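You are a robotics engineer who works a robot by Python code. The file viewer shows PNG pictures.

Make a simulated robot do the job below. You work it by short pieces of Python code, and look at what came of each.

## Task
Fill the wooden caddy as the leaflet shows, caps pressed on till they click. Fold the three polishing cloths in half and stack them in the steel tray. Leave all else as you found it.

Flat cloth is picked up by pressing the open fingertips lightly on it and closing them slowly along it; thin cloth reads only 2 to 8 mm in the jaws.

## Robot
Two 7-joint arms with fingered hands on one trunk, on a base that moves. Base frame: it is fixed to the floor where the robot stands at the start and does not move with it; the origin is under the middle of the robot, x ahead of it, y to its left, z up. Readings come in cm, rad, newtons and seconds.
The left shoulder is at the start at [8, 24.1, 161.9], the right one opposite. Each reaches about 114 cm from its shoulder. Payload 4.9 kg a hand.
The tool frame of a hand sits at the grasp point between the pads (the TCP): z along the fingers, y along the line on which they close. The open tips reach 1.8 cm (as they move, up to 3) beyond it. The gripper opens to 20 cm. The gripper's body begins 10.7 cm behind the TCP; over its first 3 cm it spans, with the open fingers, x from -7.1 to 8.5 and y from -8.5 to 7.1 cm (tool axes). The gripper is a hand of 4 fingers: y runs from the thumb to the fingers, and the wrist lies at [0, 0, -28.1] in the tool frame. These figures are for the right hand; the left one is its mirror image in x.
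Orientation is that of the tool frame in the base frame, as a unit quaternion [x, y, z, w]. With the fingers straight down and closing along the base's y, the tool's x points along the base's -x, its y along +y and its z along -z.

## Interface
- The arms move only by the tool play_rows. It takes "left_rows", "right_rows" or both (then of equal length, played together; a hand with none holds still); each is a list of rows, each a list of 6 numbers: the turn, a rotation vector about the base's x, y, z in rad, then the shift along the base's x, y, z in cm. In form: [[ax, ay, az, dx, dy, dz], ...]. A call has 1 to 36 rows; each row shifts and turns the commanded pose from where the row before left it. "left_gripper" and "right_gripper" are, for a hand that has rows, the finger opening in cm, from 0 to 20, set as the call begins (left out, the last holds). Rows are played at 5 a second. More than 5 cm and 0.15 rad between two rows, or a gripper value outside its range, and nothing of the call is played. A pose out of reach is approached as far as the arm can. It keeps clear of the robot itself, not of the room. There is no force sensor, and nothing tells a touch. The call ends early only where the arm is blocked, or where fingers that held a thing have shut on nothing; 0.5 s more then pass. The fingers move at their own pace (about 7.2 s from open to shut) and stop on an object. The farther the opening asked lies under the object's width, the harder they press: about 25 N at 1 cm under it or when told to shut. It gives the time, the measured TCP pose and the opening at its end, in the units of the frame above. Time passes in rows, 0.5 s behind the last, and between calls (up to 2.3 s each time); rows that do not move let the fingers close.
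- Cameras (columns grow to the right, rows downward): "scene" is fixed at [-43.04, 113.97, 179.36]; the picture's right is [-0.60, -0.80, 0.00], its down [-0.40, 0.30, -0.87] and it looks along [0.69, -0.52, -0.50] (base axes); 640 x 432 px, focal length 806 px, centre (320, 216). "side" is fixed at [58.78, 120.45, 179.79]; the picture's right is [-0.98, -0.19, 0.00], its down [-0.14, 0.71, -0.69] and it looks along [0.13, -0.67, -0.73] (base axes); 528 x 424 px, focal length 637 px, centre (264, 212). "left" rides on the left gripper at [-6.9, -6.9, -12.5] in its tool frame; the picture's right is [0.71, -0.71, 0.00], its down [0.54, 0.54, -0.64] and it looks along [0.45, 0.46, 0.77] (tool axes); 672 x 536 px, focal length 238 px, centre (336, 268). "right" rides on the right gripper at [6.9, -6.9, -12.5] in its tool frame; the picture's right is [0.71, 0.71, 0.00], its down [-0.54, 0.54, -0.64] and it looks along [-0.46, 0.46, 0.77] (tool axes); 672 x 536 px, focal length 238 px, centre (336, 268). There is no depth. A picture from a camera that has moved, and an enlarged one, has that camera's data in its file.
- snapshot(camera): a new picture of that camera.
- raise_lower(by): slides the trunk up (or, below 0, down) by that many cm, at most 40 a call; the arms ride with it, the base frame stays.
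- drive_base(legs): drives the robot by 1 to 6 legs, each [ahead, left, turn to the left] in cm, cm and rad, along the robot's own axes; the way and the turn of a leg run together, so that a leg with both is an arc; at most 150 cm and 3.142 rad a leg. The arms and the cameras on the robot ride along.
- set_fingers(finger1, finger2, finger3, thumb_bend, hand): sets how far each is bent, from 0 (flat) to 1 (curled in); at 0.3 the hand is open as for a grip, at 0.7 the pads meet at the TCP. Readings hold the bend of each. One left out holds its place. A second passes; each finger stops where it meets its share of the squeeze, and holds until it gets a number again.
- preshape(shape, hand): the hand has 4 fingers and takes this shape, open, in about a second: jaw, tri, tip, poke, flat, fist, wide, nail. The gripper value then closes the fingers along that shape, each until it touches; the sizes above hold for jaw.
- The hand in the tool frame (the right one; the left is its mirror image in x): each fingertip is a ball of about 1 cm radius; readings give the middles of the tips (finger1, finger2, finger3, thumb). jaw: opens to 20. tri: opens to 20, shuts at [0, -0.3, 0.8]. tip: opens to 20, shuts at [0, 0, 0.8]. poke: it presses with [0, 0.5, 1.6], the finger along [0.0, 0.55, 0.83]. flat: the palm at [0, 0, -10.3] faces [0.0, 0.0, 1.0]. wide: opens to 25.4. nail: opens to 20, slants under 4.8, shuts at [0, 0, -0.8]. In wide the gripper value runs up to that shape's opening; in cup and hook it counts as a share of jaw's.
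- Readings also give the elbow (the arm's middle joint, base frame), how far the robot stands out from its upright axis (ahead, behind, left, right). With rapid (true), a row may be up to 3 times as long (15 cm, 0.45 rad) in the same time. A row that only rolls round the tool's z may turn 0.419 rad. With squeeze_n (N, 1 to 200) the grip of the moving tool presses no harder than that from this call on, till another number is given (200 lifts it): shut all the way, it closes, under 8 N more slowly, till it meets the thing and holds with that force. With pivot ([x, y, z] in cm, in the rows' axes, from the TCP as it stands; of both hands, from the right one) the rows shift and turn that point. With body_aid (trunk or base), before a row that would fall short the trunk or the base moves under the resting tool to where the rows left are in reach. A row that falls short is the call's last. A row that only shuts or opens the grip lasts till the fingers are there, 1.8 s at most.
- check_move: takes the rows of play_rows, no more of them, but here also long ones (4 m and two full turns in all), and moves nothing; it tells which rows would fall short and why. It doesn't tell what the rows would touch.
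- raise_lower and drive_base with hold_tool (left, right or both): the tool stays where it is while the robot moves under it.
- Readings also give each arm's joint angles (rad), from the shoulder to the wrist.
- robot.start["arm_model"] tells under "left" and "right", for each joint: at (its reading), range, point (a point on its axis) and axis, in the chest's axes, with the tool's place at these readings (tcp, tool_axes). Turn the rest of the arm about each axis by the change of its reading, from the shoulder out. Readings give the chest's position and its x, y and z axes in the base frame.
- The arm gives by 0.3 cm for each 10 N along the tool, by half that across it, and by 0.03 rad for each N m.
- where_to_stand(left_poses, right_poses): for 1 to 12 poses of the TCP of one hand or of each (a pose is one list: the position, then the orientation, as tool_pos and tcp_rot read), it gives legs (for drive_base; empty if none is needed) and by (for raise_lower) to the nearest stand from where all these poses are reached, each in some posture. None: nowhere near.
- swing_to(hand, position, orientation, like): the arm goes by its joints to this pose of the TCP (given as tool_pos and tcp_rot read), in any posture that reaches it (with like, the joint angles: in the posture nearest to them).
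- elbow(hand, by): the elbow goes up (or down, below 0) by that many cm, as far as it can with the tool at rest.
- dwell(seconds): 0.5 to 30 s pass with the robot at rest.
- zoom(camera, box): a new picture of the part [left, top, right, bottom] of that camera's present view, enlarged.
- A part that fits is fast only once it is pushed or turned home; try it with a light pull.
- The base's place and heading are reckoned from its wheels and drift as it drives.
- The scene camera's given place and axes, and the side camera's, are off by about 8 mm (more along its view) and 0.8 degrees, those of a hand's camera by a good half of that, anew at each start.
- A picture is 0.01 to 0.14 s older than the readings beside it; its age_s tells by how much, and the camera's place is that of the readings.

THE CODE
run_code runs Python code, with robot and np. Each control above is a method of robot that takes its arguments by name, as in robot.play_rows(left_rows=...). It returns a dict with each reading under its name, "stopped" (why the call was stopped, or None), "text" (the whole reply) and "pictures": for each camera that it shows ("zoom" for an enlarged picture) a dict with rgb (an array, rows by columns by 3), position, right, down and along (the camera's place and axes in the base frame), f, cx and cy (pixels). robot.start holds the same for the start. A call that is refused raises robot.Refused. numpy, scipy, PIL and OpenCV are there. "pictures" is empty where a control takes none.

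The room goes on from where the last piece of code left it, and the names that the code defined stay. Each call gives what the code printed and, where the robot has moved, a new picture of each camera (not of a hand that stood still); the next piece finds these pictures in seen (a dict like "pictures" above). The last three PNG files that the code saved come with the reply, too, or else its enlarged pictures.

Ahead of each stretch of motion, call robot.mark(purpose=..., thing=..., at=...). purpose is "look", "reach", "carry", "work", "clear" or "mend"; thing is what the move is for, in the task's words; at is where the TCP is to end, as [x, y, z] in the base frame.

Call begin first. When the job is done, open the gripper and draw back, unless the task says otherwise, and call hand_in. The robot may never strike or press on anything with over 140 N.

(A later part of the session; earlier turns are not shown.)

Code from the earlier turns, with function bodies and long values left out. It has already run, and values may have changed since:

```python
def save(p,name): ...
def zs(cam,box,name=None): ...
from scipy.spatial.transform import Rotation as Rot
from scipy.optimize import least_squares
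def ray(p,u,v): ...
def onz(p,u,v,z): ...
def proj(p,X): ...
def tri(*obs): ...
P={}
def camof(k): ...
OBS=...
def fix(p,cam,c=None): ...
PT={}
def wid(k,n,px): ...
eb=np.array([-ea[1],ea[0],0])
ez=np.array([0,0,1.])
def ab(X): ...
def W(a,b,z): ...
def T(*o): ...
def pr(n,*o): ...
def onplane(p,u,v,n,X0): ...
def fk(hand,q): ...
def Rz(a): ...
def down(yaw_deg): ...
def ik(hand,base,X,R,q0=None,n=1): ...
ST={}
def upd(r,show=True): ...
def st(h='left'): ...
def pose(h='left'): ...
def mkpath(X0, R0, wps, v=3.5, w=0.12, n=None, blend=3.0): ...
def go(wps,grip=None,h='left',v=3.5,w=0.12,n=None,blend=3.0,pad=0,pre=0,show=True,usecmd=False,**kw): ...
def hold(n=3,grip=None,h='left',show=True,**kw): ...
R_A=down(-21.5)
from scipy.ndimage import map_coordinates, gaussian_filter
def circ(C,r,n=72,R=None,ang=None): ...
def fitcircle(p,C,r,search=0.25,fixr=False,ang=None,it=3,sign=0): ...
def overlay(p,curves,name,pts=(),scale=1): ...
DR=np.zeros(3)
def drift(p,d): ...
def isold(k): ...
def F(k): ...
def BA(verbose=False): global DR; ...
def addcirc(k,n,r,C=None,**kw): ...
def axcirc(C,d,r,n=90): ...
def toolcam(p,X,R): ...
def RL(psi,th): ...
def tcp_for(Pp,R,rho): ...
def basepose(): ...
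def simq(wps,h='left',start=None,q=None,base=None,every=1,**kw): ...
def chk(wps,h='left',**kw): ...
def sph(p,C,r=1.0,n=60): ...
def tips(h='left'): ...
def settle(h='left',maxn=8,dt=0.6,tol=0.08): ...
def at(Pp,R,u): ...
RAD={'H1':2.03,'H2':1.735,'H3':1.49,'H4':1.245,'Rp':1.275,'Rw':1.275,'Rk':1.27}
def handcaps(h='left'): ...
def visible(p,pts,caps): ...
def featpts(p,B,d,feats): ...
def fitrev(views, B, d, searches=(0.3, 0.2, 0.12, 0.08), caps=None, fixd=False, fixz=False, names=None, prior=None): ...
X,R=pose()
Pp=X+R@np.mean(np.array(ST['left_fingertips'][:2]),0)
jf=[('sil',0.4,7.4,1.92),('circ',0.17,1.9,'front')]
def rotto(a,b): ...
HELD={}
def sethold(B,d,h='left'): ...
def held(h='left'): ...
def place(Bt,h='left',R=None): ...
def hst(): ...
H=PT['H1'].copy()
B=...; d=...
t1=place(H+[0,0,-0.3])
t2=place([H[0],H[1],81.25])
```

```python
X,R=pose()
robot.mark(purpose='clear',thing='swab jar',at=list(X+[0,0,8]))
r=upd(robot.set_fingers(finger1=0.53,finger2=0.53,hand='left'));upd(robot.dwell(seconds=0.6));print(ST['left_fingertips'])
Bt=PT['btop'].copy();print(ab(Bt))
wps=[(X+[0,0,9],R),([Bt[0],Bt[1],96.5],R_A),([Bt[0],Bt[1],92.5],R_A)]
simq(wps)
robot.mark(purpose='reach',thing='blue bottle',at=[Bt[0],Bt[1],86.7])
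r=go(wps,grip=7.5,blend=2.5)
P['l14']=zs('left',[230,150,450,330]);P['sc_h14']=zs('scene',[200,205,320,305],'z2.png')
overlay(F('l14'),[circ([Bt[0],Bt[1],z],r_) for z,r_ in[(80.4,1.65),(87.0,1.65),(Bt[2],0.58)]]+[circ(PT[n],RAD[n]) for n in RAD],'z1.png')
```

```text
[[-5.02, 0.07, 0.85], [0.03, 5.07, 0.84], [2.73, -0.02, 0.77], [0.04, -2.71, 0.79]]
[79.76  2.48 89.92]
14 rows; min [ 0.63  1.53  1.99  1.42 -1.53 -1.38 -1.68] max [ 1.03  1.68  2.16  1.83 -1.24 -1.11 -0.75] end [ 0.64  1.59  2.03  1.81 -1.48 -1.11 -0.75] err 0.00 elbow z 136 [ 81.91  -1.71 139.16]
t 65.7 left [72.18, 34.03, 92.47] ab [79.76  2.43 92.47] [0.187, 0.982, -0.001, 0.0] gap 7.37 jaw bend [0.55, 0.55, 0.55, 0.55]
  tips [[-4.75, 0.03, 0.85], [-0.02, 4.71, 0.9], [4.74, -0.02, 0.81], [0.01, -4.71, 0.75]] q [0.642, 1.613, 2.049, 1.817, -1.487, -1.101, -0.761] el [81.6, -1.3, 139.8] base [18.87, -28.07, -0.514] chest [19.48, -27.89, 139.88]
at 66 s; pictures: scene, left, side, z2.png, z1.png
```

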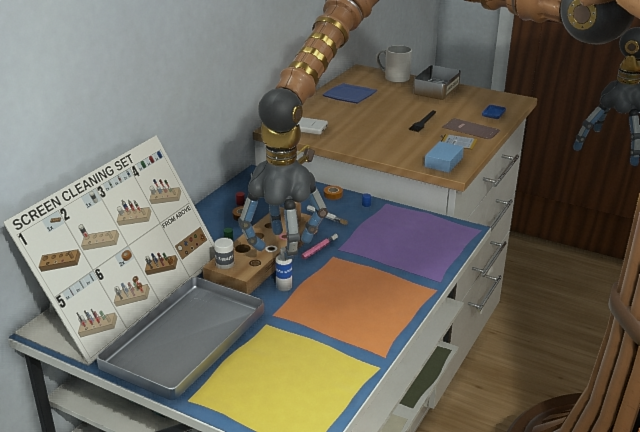

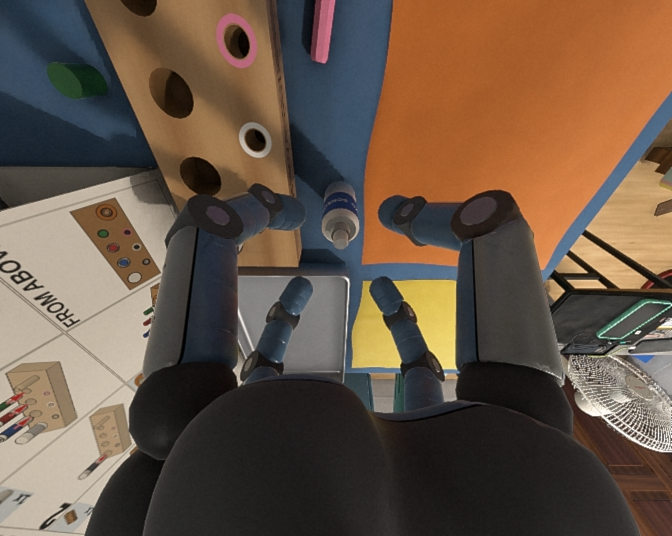

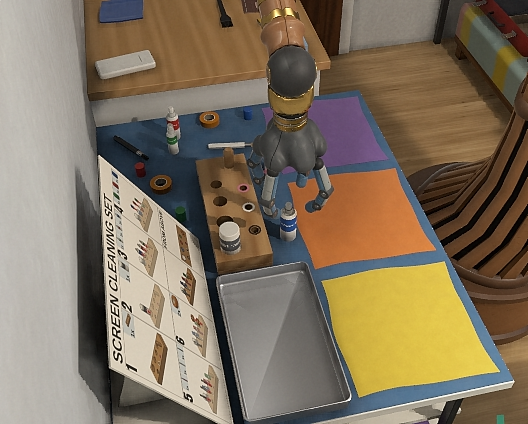

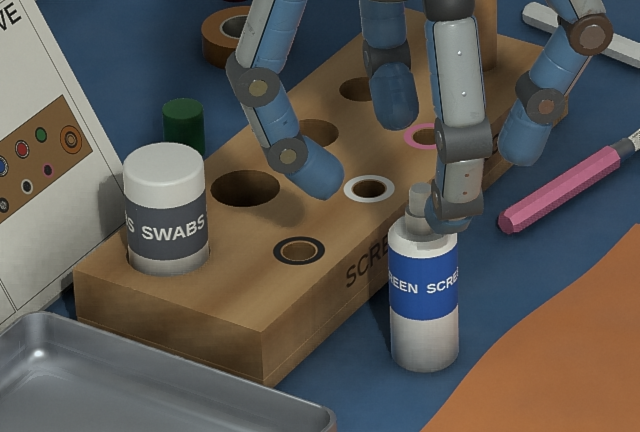

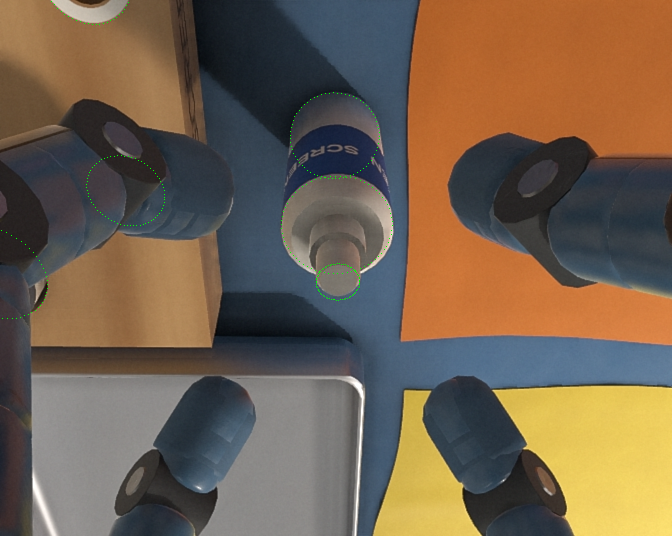

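```python
P['l14b']=zs('left',[40,0,330,210])
for n in ['H2','H3','Rw','Rp']: addcirc('l14b',n,RAD[n],search=0.15)
addcirc('l14b','gcap',1.08,search=0.15)
addcirc('l14','btop',0.52,search=0.12)
OBS['OFL'].append(('l14',402,341));OBS['YFR'].append(('l14',405,390));OBS['cB'].append(('l14',213,346))
BA(['H2','H3','H4','btop','rtop','gtop','bcap','rcap'])
def height_at(p,u,v,C,r):
    # height of the front point of a circle (radius r about vertical axis through C) seen at pixel u,v
    o,d=ray(p,u,v);h=np.array([d[0],d[1]]);L=np.linalg.norm(h);t=((np.array(C[:2])-o[:2])@h/L-r)/L
    return (o+d*t)[2]
Bt=PT['btop']
print('band',height_at(F('sc_h14'),425,320,Bt,1.65),height_at(F('sc_h14'),424,278,Bt,1.65),'bottom',height_at(F('sc_h14'),427,371,Bt,1.5))
P['sc_bb']=zs('scene',[262,240,306,296],'z1.png')
```

```text
l14b H2 [84.9  35.91 84.21] d [ 0.03 -0.07  0.  ] r 1.746 e 0.007 frac 0.89
l14b H3 [87.22 30.38 84.2 ] d [ 0.02 -0.06  0.  ] r 1.501 e 0.006 frac 0.99
l14b Rw [80.99 31.02 84.21] d [ 0.02 -0.05  0.  ] r 1.288 e 0.003 frac 1.00
l14b Rp [83.24 25.66 84.21] d [ 0.01 -0.06  0.  ] r 1.286 e 0.002 frac 1.00
l14b gcap [95.28 33.05 82.88] d [ 0.02 -0.1   0.  ] r 1.075 e 0.007 frac 0.90
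l14 btop [72.17 34.04 89.92] d [ 0.01 -0.04  0.  ] r 0.502 e 0.009 frac 0.72
H2 [84.88 35.96 84.2 ] ab [92.18 -0.86 84.2 ] [0.06 0.09 0.13]
H3 [87.21 30.43 84.2 ] ab [92.11 -6.87 84.2 ] [0.05 0.09 0.13]
H4 [89.22 25.64 84.2 ] ab [ 92.05 -12.06  84.2 ] [0.05 0.09 0.13]
btop [72.16 34.07 89.93] ab [79.76  2.47 89.93] [0.06 0.09 0.13]
rcap [108.11  21.43  82.86] ab [107.69 -23.45  82.86] [0.07 0.1  0.14]
bcap [88.33 -2.97 82.75] ab [ 79.82 -37.94  82.75] [0.08 0.11 0.14]
rtop [104.19   7.56  89.21] ab [ 98.56 -34.62  89.21] [0.08 0.1  0.14]
gtop [102.97  12.66  88.41] ab [ 99.48 -29.45  88.41] [0.07 0.1  0.14]
planes [80.37 84.2 ] [0.13 0.13] cost 56.6 drift [-0.06 -0.39] -0.5586891033663604
left [-0.22 -0.25 -1.04] [ 0.29 -0.37  0.15] sd [0.07 0.15 0.08] [0.08 0.1  0.07]
view offsets  0.04144902653483147
res OFR r_cl [-0.14  0.01]
res cA sc_cad [-0.14 -0.08]
res ONR si_cl1 [-0.08 -0.11]
res tapeA si_j [0.02 0.19]
res known si_hand [0.01 0.12]
res known si_hand [-0.1   0.12]
res known sc_hand [ 0.15 -0.02]
res known sc_hand [-0.13  0.09]
band 83.4120423106912 85.84452612433333 bottom 80.30145197464182
at 66 s; pictures: z1.png
```

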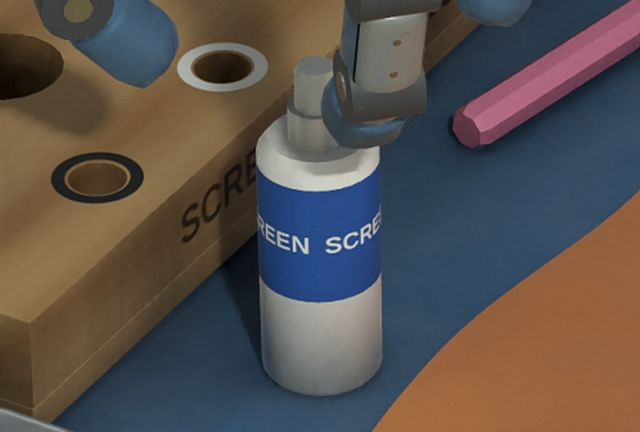

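```python
Bt=PT['btop'].copy();Gb=np.array([Bt[0],Bt[1],86.75])
robot.mark(purpose='reach',thing='blue bottle',at=list(Gb))
r=go([(Gb,R_A)],grip=5.0,v=2.0)
r=hold(1,grip=0,squeeze_n=15)
P['l15']=zs('left',[260,150,420,300],'z1.png')
```

```text
t 67.1 left [72.16, 34.2, 86.71] ab [79.81  2.59 86.71] [0.187, 0.982, -0.001, 0.0] gap 4.98 jaw bend [0.62, 0.62, 0.62, 0.6]
  tips [[-3.09, -0.02, 0.74], [0.03, 3.09, 0.77], [3.12, -0.01, 0.65], [-0.01, -3.19, 0.74]] q [0.67, 1.529, 2.107, 1.744, -1.419, -1.056, -0.759] el [81.2, -0.2, 136.0] base [18.87, -28.08, -0.514] chest [19.48, -27.87, 139.95]
t 68.6 left [72.16, 34.2, 86.72] ab [79.81  2.59 86.72] [0.187, 0.982, -0.001, 0.0] gap 2.93 jaw bend [0.65, 0.65, 0.65, 0.64]
  tips [[-2.41, -0.02, 0.86], [0.05, 2.35, 0.72], [2.33, 0.04, 0.73], [-0.02, -2.38, 0.84]] q [0.67, 1.529, 2.107, 1.745, -1.419, -1.054, -0.759] el [81.2, -0.2, 136.0] base [18.87, -28.08, -0.514] chest [19.48, -27.86, 139.95]
at 69 s; pictures: scene, left, side, z1.png
```

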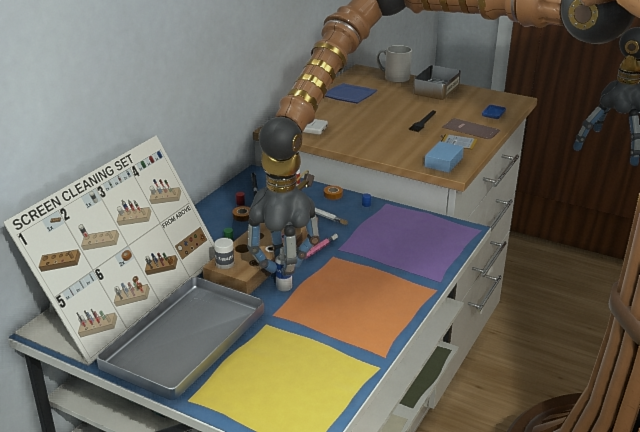

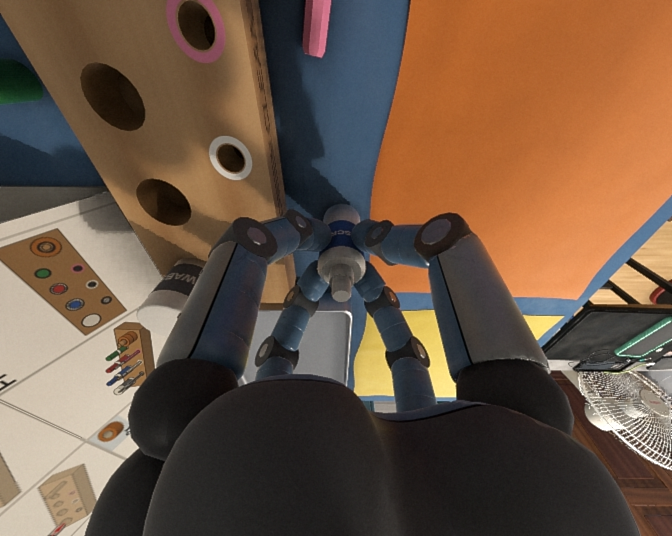

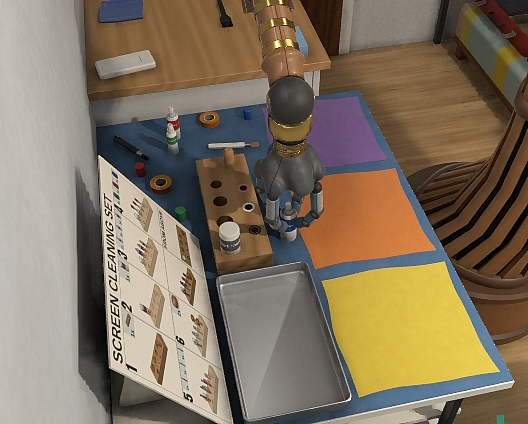

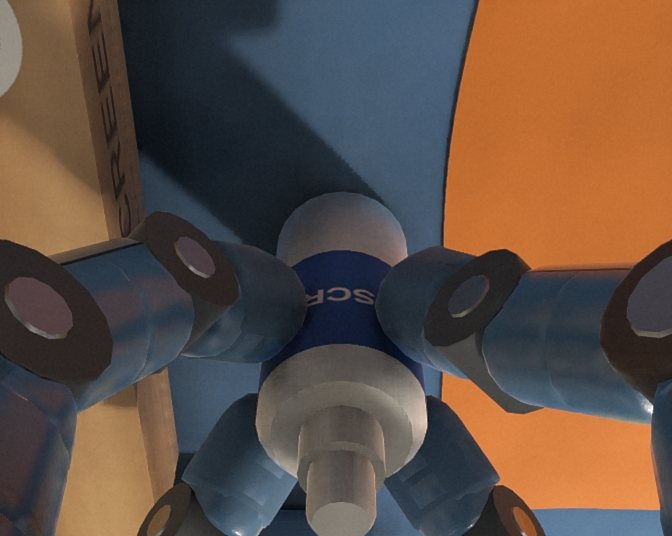

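```python
X,R=pose();sethold(np.array([X[0],X[1],80.35]),ez)
H=PT['H2'].copy();t=place(H+[0,0,0.7],R=R_A)
robot.mark(purpose='carry',thing='blue bottle',at=list(place([H[0],H[1],81.0],R=R_A)[0]))
r=go([(X+[0,0,7],R_A),(t[0]+[0,0,2.5],t[1]),t],v=3.0,blend=2.5);hst()
def look3(C,half=(5,4),tag='a'):
    out=[]
    for cam,k,hf in [('left','l',4.5),('scene','sc',6),('side','si',6.5)]:
        full=robot.snapshot(camera=cam)['pictures'][cam];p=fix(full,cam)
        if cam!='left': p=drift(p,DR)
        u,v=proj(p,C);s=p['f']/((np.array(C)-p['position'])@p['along']);Hh,Ww=full['rgb'].shape[:2]
        hv=max(hf*s,Hh/12.);hu=hv*Ww/Hh
        u=np.clip(u,hu,Ww-hu);v=np.clip(v,hv,Hh-hv)
        key=k+'_'+tag;P[key]=zs(cam,[int(u-hu),int(v-hv),int(u+hu),int(v+hv)]);out.append(F(key))
    return out
def botf(r,hb): return [('sil',0.4,hb,r),('circ',0.17,r-0.02,'front')]
V=look3(H+[0,0,3],tag='b1');bf=botf(1.62,6.1)
B,d=fitrev([(p,bf) for p in V],*held(),caps=handcaps(),names=['z1.png','z2.png','z3.png']);print(ab(H))
```

```text
t 71.0 left [84.91, 35.9, 91.27] ab [92.18 -0.94 91.27] [0.187, 0.982, 0.001, -0.001] gap 2.89 jaw bend [0.65, 0.65, 0.65, 0.64]
  tips [[-2.3, -0.08, 0.86], [0.05, 2.35, 0.72], [2.33, 0.04, 0.73], [-0.02, -2.38, 0.84]] q [0.637, 1.559, 2.019, 1.485, -1.597, -1.122, -0.41] el [81.6, -1.5, 137.4] base [18.87, -28.08, -0.514] chest [19.52, -27.86, 139.68]
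held [92.19 -0.91 84.9 ] tilt [-0.03 -0.25] tips z [np.float64(90.4), np.float64(90.55), np.float64(90.55), np.float64(90.43)]
B [84.85 35.81 84.7 ] ab [92.09 -1.   84.7 ] axis(ab) deg [-0.53  1.97] [(39, 0.012), (74, 0.016), (46, 0.027)]
[92.18 -0.86 84.2 ]
at 71 s; pictures: scene, left, side, z1.png, z2.png, z3.png
```

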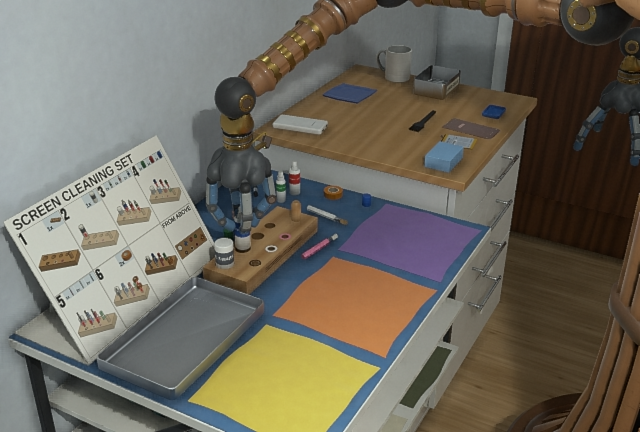

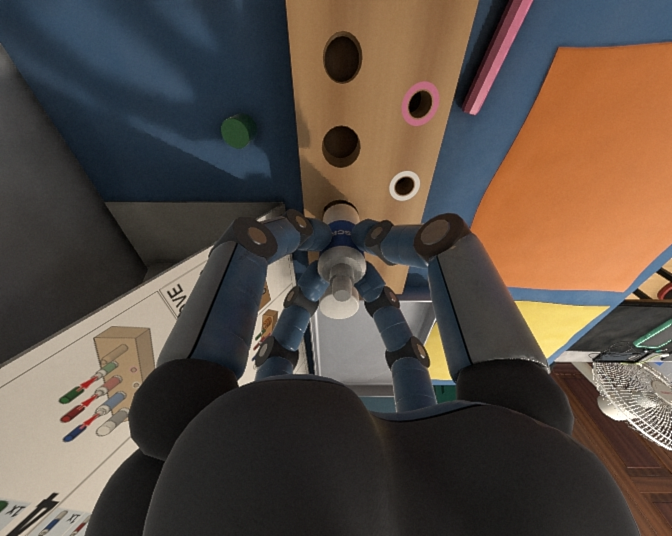

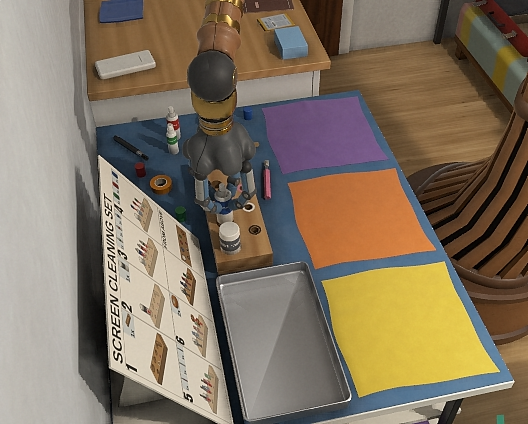

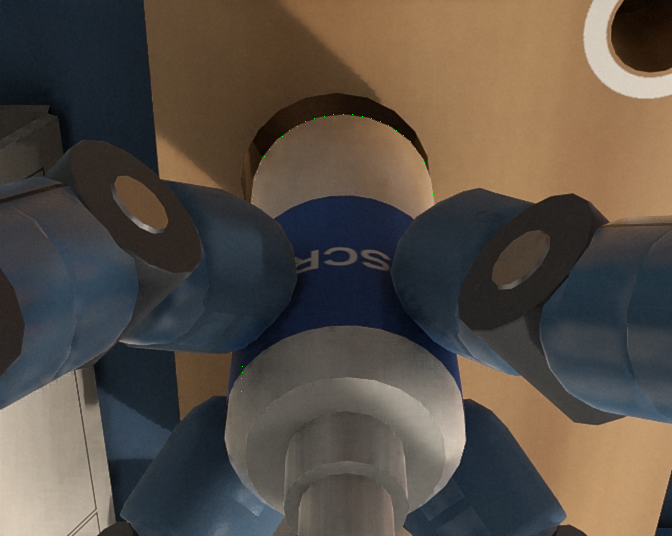

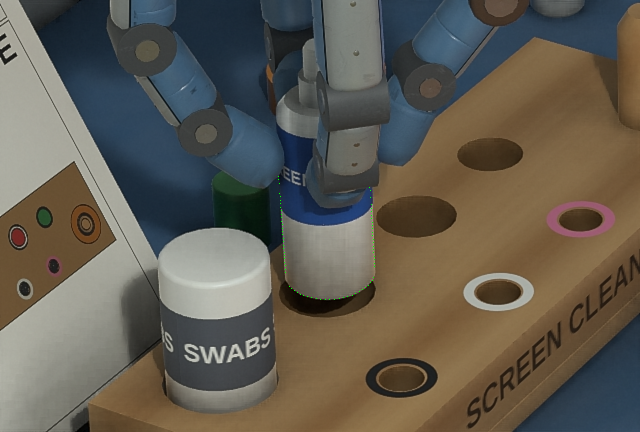

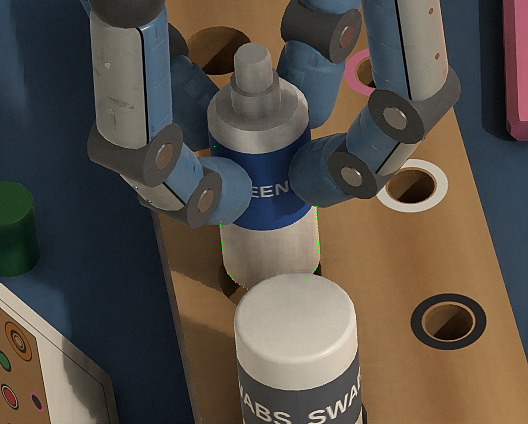

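```python
def viewoff(names,tag):
    # apparent shift of known caddy circles in the present hand view
    P['l_'+tag]=zs('left',[180,0,500,255]);p=F('l_'+tag);D=[]
    for n in names:
        try:
            C,r2,e,fr=fitcircle(p,PT[n],RAD[n],search=0.2,fixr=True)
            print(' ',n,ab(C-PT[n])[:2],round(fr,2))
            if fr>0.6:D.append(C-PT[n])
        except Exception as ex: print(' ',n,'not seen')
    return np.mean(D,0) if D else np.zeros(3)
off=viewoff(['H3','H4','Rw','Rp'],'b1o');print(ab(off))
sethold(B,d)
t0=place(H+[0,0,0.35]);t1=place(H+[0,0,-0.3]);t2=place([H[0],H[1],81.2])
r=go([t0],n=2);hst()
```

```text
H3 [ 0.02 -0.02] 1.0
  H4 [ 0.02 -0.04] 0.99
  Rw [ 0.   -0.01] 1.0
  Rp [-0.01 -0.03] 1.0
[ 0.01 -0.03  0.  ]
t 71.9 left [85.06, 35.84, 91.18] ab [92.3  -1.05 91.18] [0.187, 0.982, 0.014, -0.013] gap 2.89 jaw bend [0.65, 0.65, 0.65, 0.64]
  tips [[-2.3, -0.08, 0.86], [0.05, 2.35, 0.72], [2.33, 0.04, 0.73], [-0.02, -2.38, 0.84]] q [0.613, 1.548, 2.007, 1.489, -1.6, -1.103, -0.389] el [81.8, -2.5, 136.9] base [18.87, -28.08, -0.514] chest [19.52, -27.89, 139.68]
held [92.17 -0.88 84.62] tilt [-0.23 -0.04] tips z [np.float64(90.25), np.float64(90.52), np.float64(90.52), np.float64(90.29)]
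at 72 s; pictures: scene, side, 146_zoom.png
```

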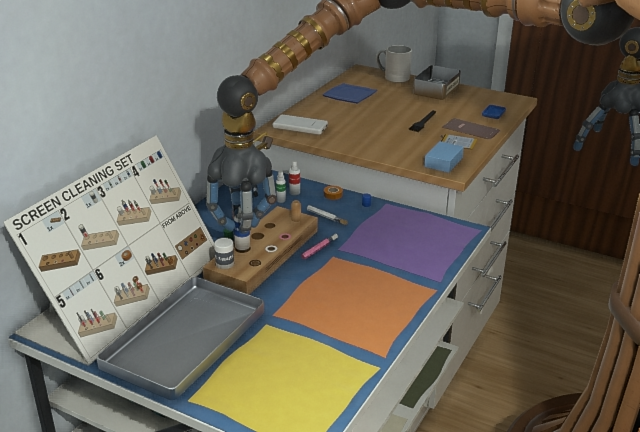

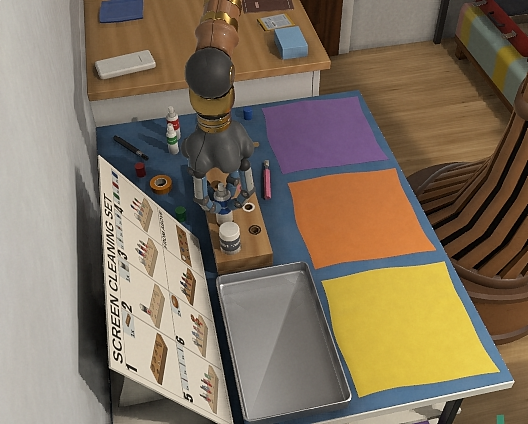

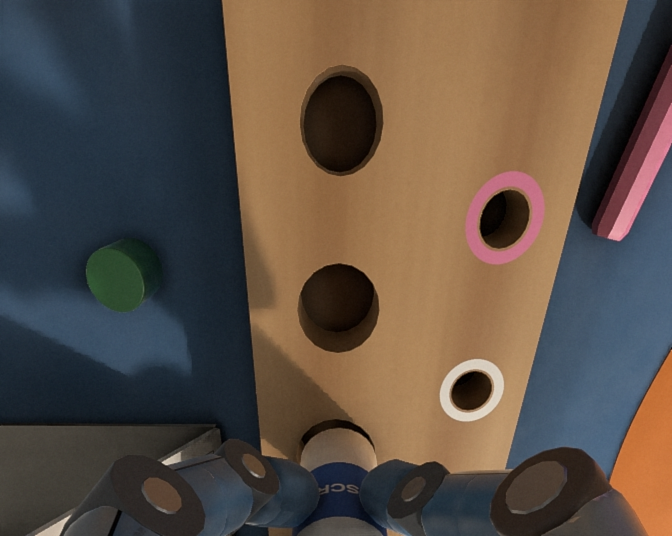

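```python
for z in (80.7,80.9,81.1): print(z,fitcircle(F('l_b1o'),[PT['H4'][0],PT['H4'][1],z],1.245,search=0.08))
t1=place(H+[0,0,-0.3]);t2=place([H[0],H[1],81.05])
r=go([t1,t2],v=0.9,blend=0.3);hst()
V=look3(H+[0,0,3],tag='b2')
for i,p in enumerate(V[:2]): save(p,'z%d.png'%(i+1))
```

```text
80.7 (array([89.25, 25.6 , 80.7 ]), np.float64(1.2983887856125627), 0.0050513617189047455, 0.6222222222222222)
80.9 (array([89.26, 25.61, 80.9 ]), np.float64(1.289233122523182), 0.0055607350360817875, 0.6222222222222222)
81.1 (array([89.26, 25.65, 81.1 ]), np.float64(1.3043772954653021), 0.012481482424061108, 0.7)
t 73.6 left [85.06, 35.99, 87.86] ab [92.36 -0.91 87.86] [0.187, 0.982, 0.01, -0.016] gap 2.93 jaw bend [0.65, 0.65, 0.65, 0.64]
  tips [[-2.3, -0.08, 0.86], [0.05, 2.35, 0.72], [2.33, 0.04, 0.73], [-0.02, -2.38, 0.84]] q [0.637, 1.492, 2.028, 1.426, -1.581, -1.082, -0.365] el [81.3, -1.5, 134.6] base [18.87, -28.08, -0.514] chest [19.41, -27.96, 139.96]
held [92.17 -0.77 81.3 ] tilt [0.31 0.15] tips z [np.float64(86.92), np.float64(87.17), np.float64(87.21), np.float64(86.99)]
at 74 s; pictures: scene, left, side, z1.png, z2.png
```

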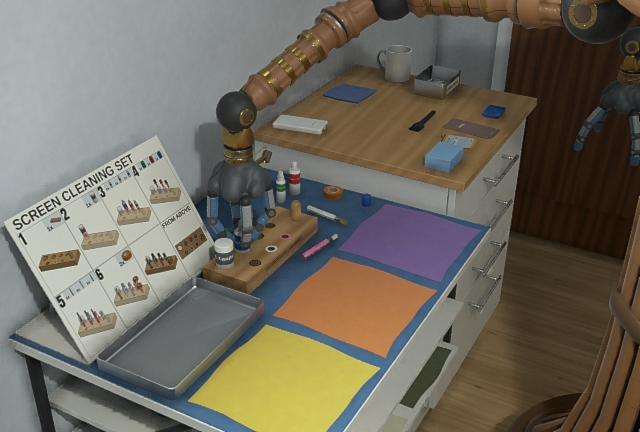

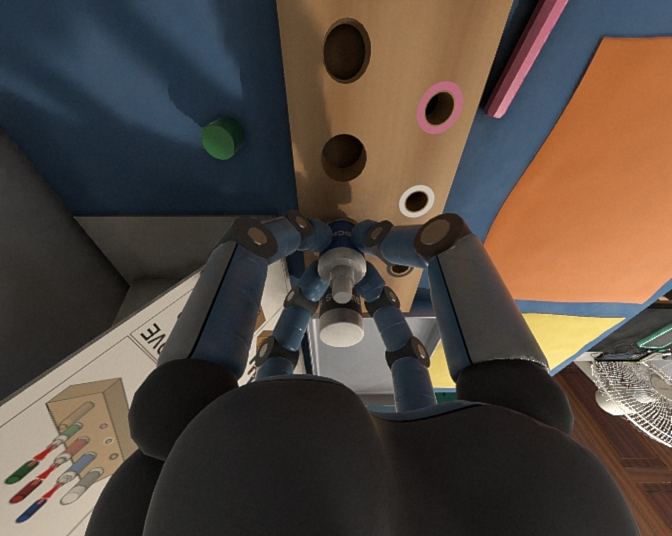

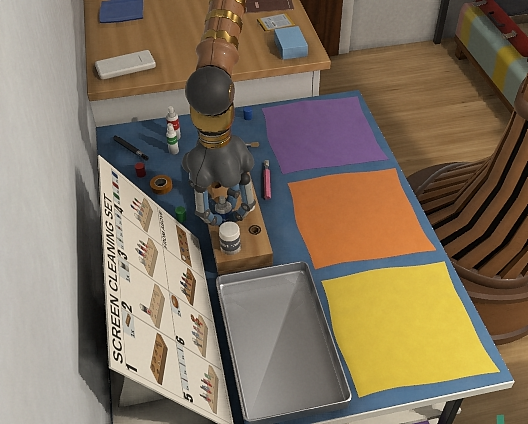

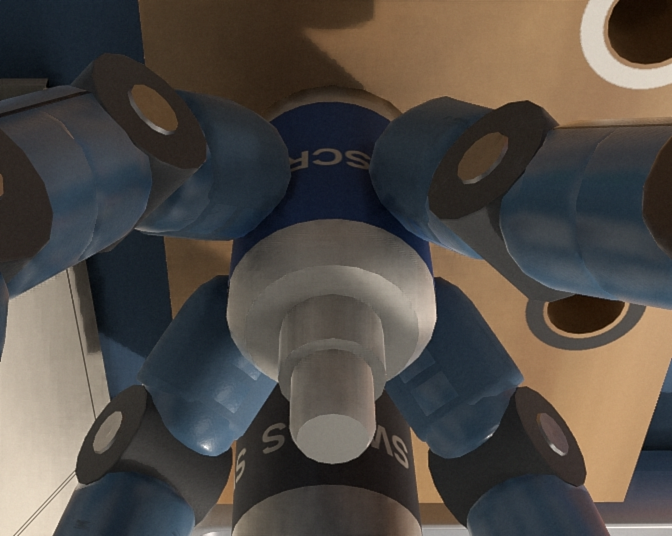

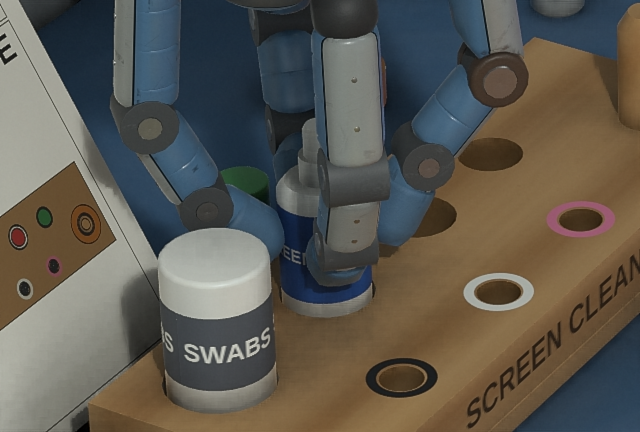

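```python
X,R=pose()
robot.mark(purpose='clear',thing='blue bottle',at=list(X+[0,0,7]))
r=hold(1,grip=5.2,show=False)
Bt=PT['rtop'].copy();R_r=RL(-10,0)
wps=[(X+[0,0,8],R),([Bt[0],Bt[1],95.5],R_r),([Bt[0],Bt[1],92.3],R_r)]
simq(wps)
robot.mark(purpose='reach',thing='red bottle',at=[Bt[0],Bt[1],86.1])
r=go(wps,grip=5.2,blend=2.5)
V=look3(Bt-[0,0,4],tag='r1');rf=botf(1.38,5.4)
B,d=fitrev([(p,rf) for p in V],[Bt[0],Bt[1],80.35],ez,caps=handcaps(),fixd=True,names=['z1.png','z2.png',None]);print(ab(Bt))
```

```text
16 rows; min [ 0.17  1.5   1.97  1.39 -1.69 -1.15 -0.37] max [ 0.64  1.62  2.04  1.54 -1.59 -1.09 -0.01] end [ 0.18  1.57  2.04  1.39 -1.67 -1.11 -0.01] err 0.00 elbow z 135 [ 81.47 -22.19 138.27]
t 78.6 left [104.13, 7.57, 92.3] ab [ 98.51 -34.58  92.3 ] [0.271, 0.963, 0.002, -0.001] gap 5.24 jaw bend [0.6, 0.6, 0.6, 0.59]
  tips [[-3.48, 0.01, 0.83], [-0.06, 3.58, 0.79], [3.57, 0.08, 0.86], [-0.03, -3.46, 0.79]] q [0.173, 1.593, 2.046, 1.407, -1.677, -1.103, -0.014] el [81.1, -22.2, 138.8] base [18.87, -28.07, -0.514] chest [19.57, -28.04, 139.69]
B [104.2    7.47  80.12] ab [ 98.54 -34.7   80.12] axis(ab) deg [0. 0.] [(87, 0.023), (89, 0.024), (77, 0.02)]
[ 98.56 -34.62  89.21]
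at 79 s; pictures: scene, left, side, z1.png, z2.png
```

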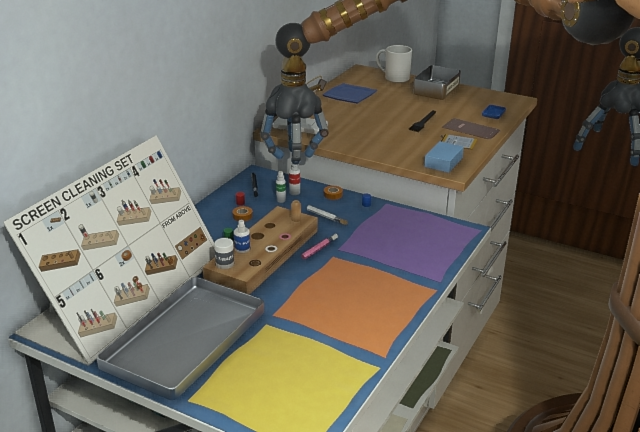

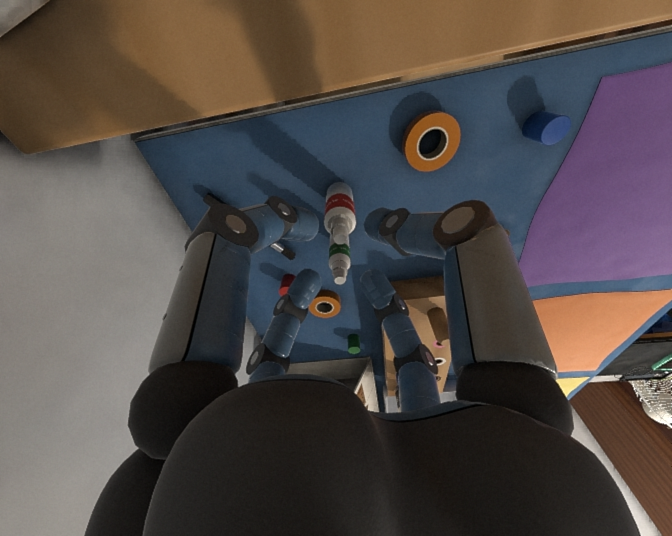

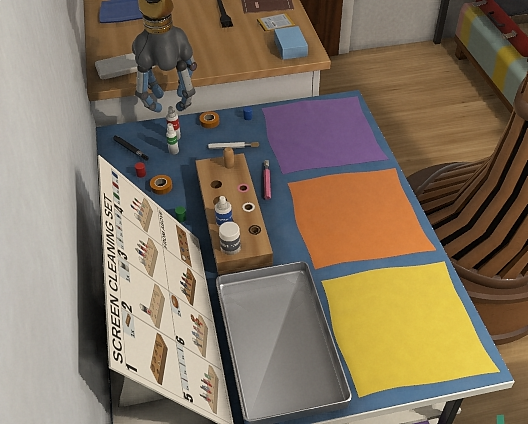

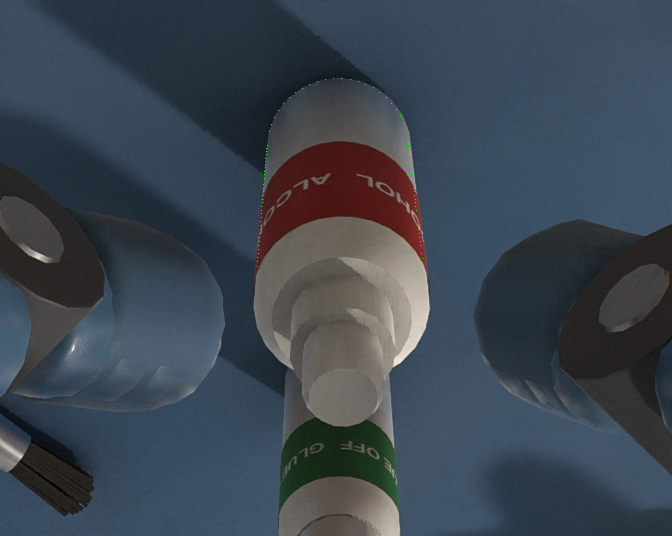

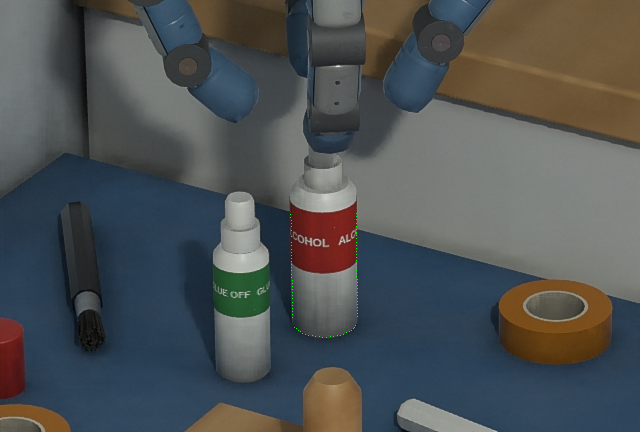

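```python
P['l_r1b']=zs('left',[385,60,615,200]);P['l_r1c']=zs('left',[260,230,410,370])
addcirc('l_r1b','tapeB',1.225,search=0.25);addcirc('l_r1b','bcap',1.07,search=0.25)
addcirc('l_r1c','tapeA',1.225,search=0.2);addcirc('l_r1','rtop',0.5,search=0.12)
addcirc('sc_r1','tapeB',1.225,search=0.2)
BA(['rtop','gtop','tapeB','bcap','H3','H4'])
Bt=(PT['rtop']+B)/2;Gb=np.array([Bt[0],Bt[1],85.95])
r=go([(Gb,R_r)],grip=4.6,v=2.0)
r=hold(1,grip=0,squeeze_n=15)
X,R=pose();sethold(np.array([X[0],X[1],80.15]),ez)
H=PT['H3'].copy();t=place(H+[0,0,0.6],R=R_A)
robot.mark(purpose='carry',thing='red bottle',at=list(place([H[0],H[1],81.0],R=R_A)[0]))
wps=[(X+[0,0,11],R_r),(W(97,-19,97),RL(-5,0)),(t[0]+[0,0,4],t[1]),t];simq(wps)
r=go(wps,v=3.2,blend=2.5);hst()
V=look3(H+[0,0,3],tag='r2')
B,d=fitrev([(p,rf) for p in V],*held(),caps=handcaps(),names=['z1.png','z2.png','z3.png']);print(ab(H))
```

```text
l_r1b tapeB [97.24  0.39 81.64] d [-0.07 -0.01  0.  ] r 1.234 e 0.004 frac 1.00
l_r1b bcap [88.13 -3.04 82.75] d [-0.2  -0.07  0.  ] r 1.057 e 0.008 frac 0.98
l_r1c tapeA [102.31  24.65  81.71] d [0.   0.01 0.  ] r 1.222 e 0.006 frac 1.00
l_r1 rtop [104.19   7.47  89.21] d [-0.   -0.09  0.  ] r 0.502 e 0.004 frac 0.89
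sc_r1 tapeB [97.44  0.41 81.64] d [0.13 0.01 0.  ] r 1.312 e 0.016 frac 0.69
H3 [87.21 30.44 84.2 ] ab [92.11 -6.86 84.2 ] [0.05 0.09 0.13]
H4 [89.22 25.64 84.21] ab [ 92.04 -12.06  84.21] [0.05 0.09 0.13]
tapeB [97.27  0.42 81.7 ] ab [ 89.37 -38.4   81.7 ] [0.06 0.09 0.14]
bcap [88.23 -2.99 82.81] ab [ 79.72 -37.92  82.81] [0.06 0.09 0.13]
rtop [104.18   7.5   89.21] ab [ 98.53 -34.67  89.21] [0.06 0.09 0.14]
gtop [102.94  12.63  88.43] ab [ 99.44 -29.47  88.43] [0.06 0.1  0.14]
planes [80.37 84.21] [0.13 0.13] cost 61.2 drift [-0.08 -0.4 ] -0.6031778724490776
left [-0.19 -0.24 -1.04] [ 0.28 -0.44  0.14] sd [0.07 0.15 0.07] [0.07 0.09 0.06]
view offsets  0.043185665944773584
res OFR r_cl [-0.16  0.01]
res cA sc_cad [-0.13 -0.07]
res ONR si_cl1 [-0.08 -0.1 ]
res tapeA si_j [0.01 0.2 ]
res known si_hand [-0.11  0.09]
res known sc_hand [ 0.18 -0.01]
res known sc_hand [-0.13  0.09]
t 80.1 left [104.24, 7.46, 85.94] ab [ 98.57 -34.72  85.94] [0.271, 0.963, 0.0, 0.001] gap 4.52 jaw bend [0.61, 0.61, 0.61, 0.61]
  tips [[-3.16, 0.0, 0.79], [0.03, 3.17, 0.81], [3.21, 0.08, 0.73], [0.03, -3.31, 0.77]] q [0.206, 1.499, 2.091, 1.319, -1.627, -1.049, 0.003] el [81.2, -20.7, 134.7] base [18.87, -28.08, -0.514] chest [19.58, -28.03, 139.88]
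t 81.5 left [104.25, 7.46, 85.96] ab [ 98.58 -34.73  85.96] [0.271, 0.962, 0.0, 0.002] gap 2.13 jaw bend [0.66, 0.65, 0.65, 0.66]
  tips [[-2.0, 0.02, 0.79], [-0.02, 2.3, 0.78], [2.17, -0.04, 0.81], [0.02, -1.92, 0.88]] q [0.206, 1.501, 2.091, 1.319, -1.625, -1.049, 0.002] el [81.2, -20.7, 134.7] base [18.87, -28.08, -0.514] chest [19.58, -28.03, 139.88]
15 rows; min [ 0.17  1.51  2.    1.32 -1.71 -1.15 -0.37] max [ 0.54  1.64  2.08  1.57 -1.58 -1.06  0.01] end [ 0.54  1.56  2.05  1.53 -1.58 -1.09 -0.37] err 0.00 elbow z 135 [ 82.57  -6.19 137.62]
t 85.1 left [87.21, 30.46, 90.62] ab [92.12 -6.84 90.62] [0.186, 0.983, -0.001, 0.002] gap 2.09 jaw bend [0.66, 0.65, 0.65, 0.66]
  tips [[-2.0, 0.02, 0.79], [-0.04, 2.19, 0.83], [2.17, -0.04, 0.81], [0.02, -1.92, 0.88]] q [0.532, 1.564, 2.044, 1.548, -1.567, -1.101, -0.375] el [82.3, -6.1, 137.7] base [18.87, -28.08, -0.514] chest [19.56, -27.9, 139.88]
held [92.12 -6.85 84.81] tilt [0.08 0.11] tips z [np.float64(89.84), np.float64(89.79), np.float64(89.8), np.float64(89.74)]
B [87.21 30.44 84.87] ab [92.12 -6.86 84.87] axis(ab) deg [-0.87  4.8 ] [(28, 0.009), (63, 0.013), (41, 0.027)]
[92.11 -6.86 84.2 ]
at 85 s; pictures: scene, left, side, z1.png, z2.png, z3.png
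```

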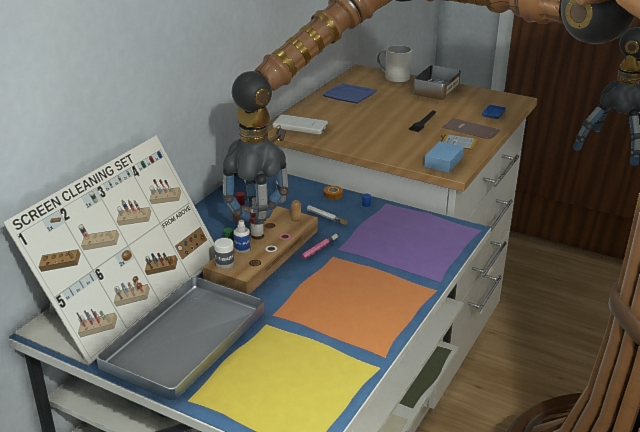

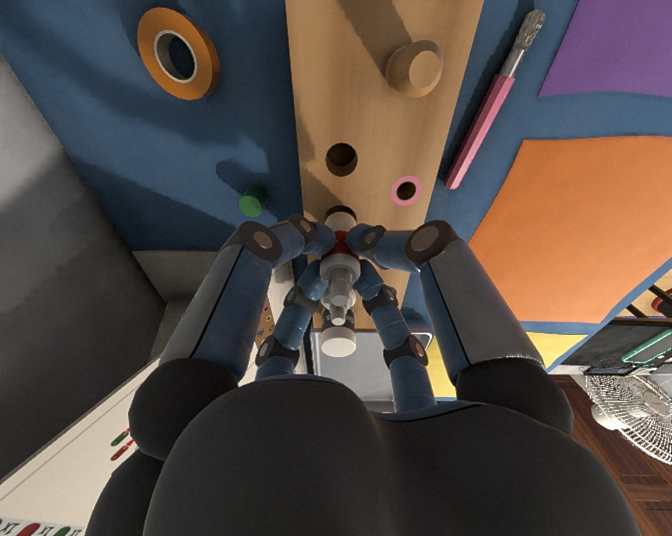

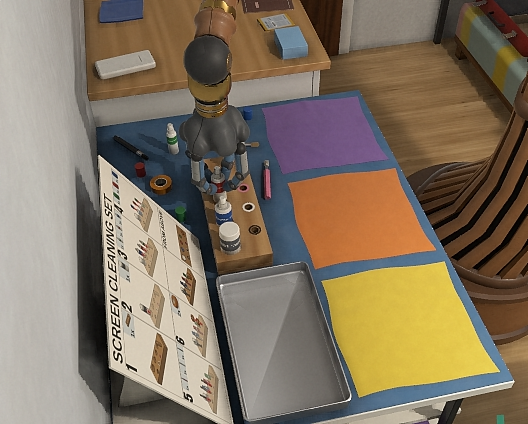

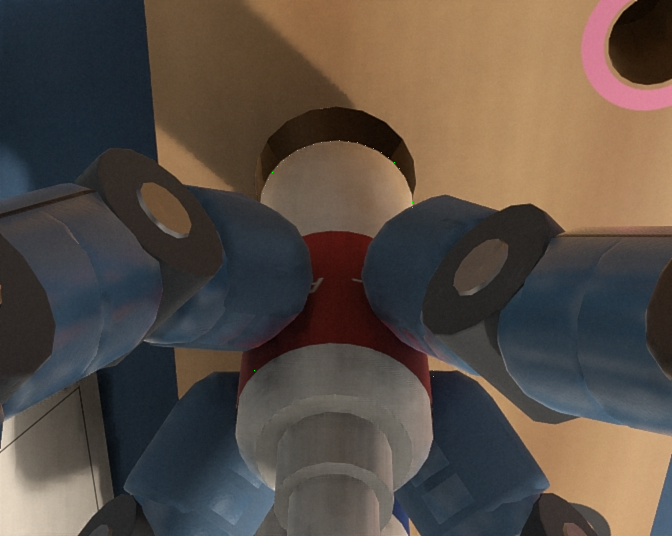

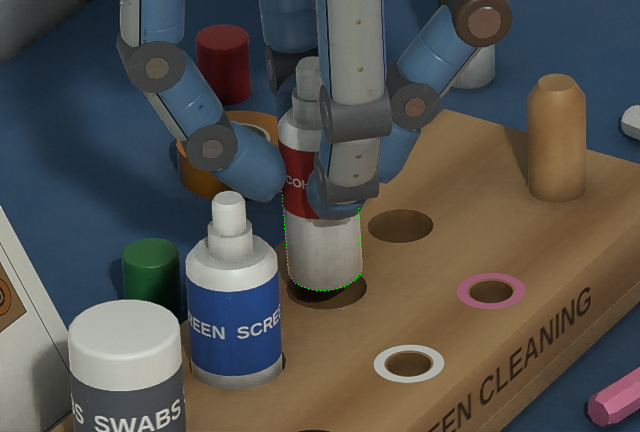

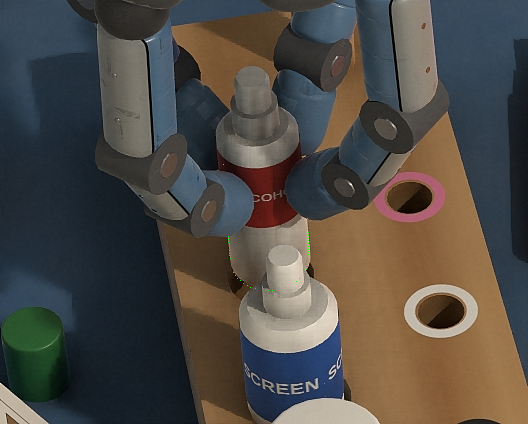

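```python
def botf(r,Hh): return [('sil',0.4,Hh-3.5,r),('circ',0.17,r-0.02,'front'),('sil',Hh-2.4,Hh-1.5,0.8),('sil',Hh-1.1,Hh-0.25,0.57),('circ',Hh,0.5,'all')]
P['l_r2b']=zs('left',[280,195,400,320]);V[0]=F('l_r2b')
rf=botf(1.38,9.02)
B,d=fitrev([(p,rf) for p in V],B,[0,0,1]+0.05*eb,caps=handcaps(),searches=(0.2,0.15,0.1,0.08),names=['z1.png','z2.png','z3.png']);print(ab(H))
off=viewoff(['H4','Rp'],'r2o')
```

```text
B [87.16 30.49 84.86] ab [92.09 -6.79 84.86] axis(ab) deg [0.86 1.26] [(75, 0.015), (82, 0.024), (74, 0.025)]
[92.11 -6.86 84.2 ]
  H4 [ 0.02 -0.02] 1.0
  Rp [ 0.01 -0.01] 1.0
at 85 s; pictures: z1.png, z2.png, z3.png
```

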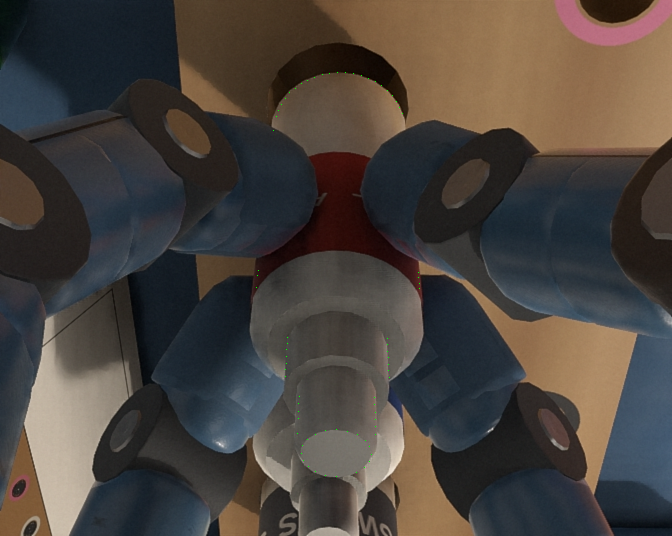

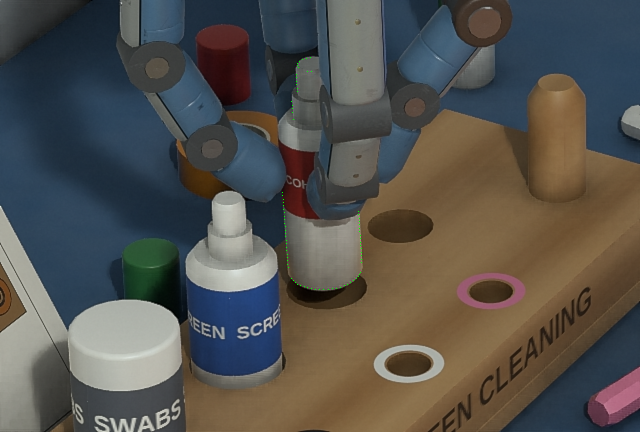

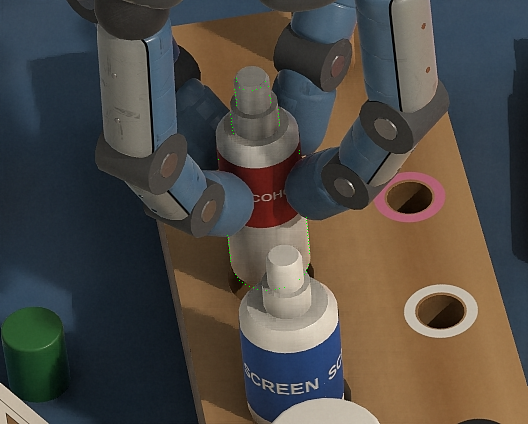

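```python
sethold(B,d)
t0=place(H+[0,0,0.3]);t1=place(H+[0,0,-0.3]);t2=place([H[0],H[1],81.0])
r=go([t0,t1,t2],v=0.8,blend=0.2);hst()
V=look3(H+[0,0,3],tag='r3')
for i,p in enumerate(V[:2]): save(p,'z%d.png'%(i+1))
```

```text
t 86.9 left [87.2, 30.21, 87.07] ab [92.01 -7.07 87.07] [0.186, 0.983, 0.011, 0.003] gap 2.09 jaw bend [0.66, 0.65, 0.65, 0.66]
  tips [[-2.0, 0.02, 0.79], [-0.04, 2.19, 0.83], [2.17, -0.04, 0.81], [0.02, -1.92, 0.88]] q [0.534, 1.522, 2.08, 1.524, -1.525, -1.038, -0.375] el [82.2, -6.2, 135.6] base [18.87, -28.08, -0.514] chest [19.45, -27.99, 139.83]
held [92.06 -6.91 81.31] tilt [-0.01  0.19] tips z [np.float64(86.28), np.float64(86.29), np.float64(86.26), np.float64(86.15)]
at 87 s; pictures: scene, left, side, z1.png, z2.png
```

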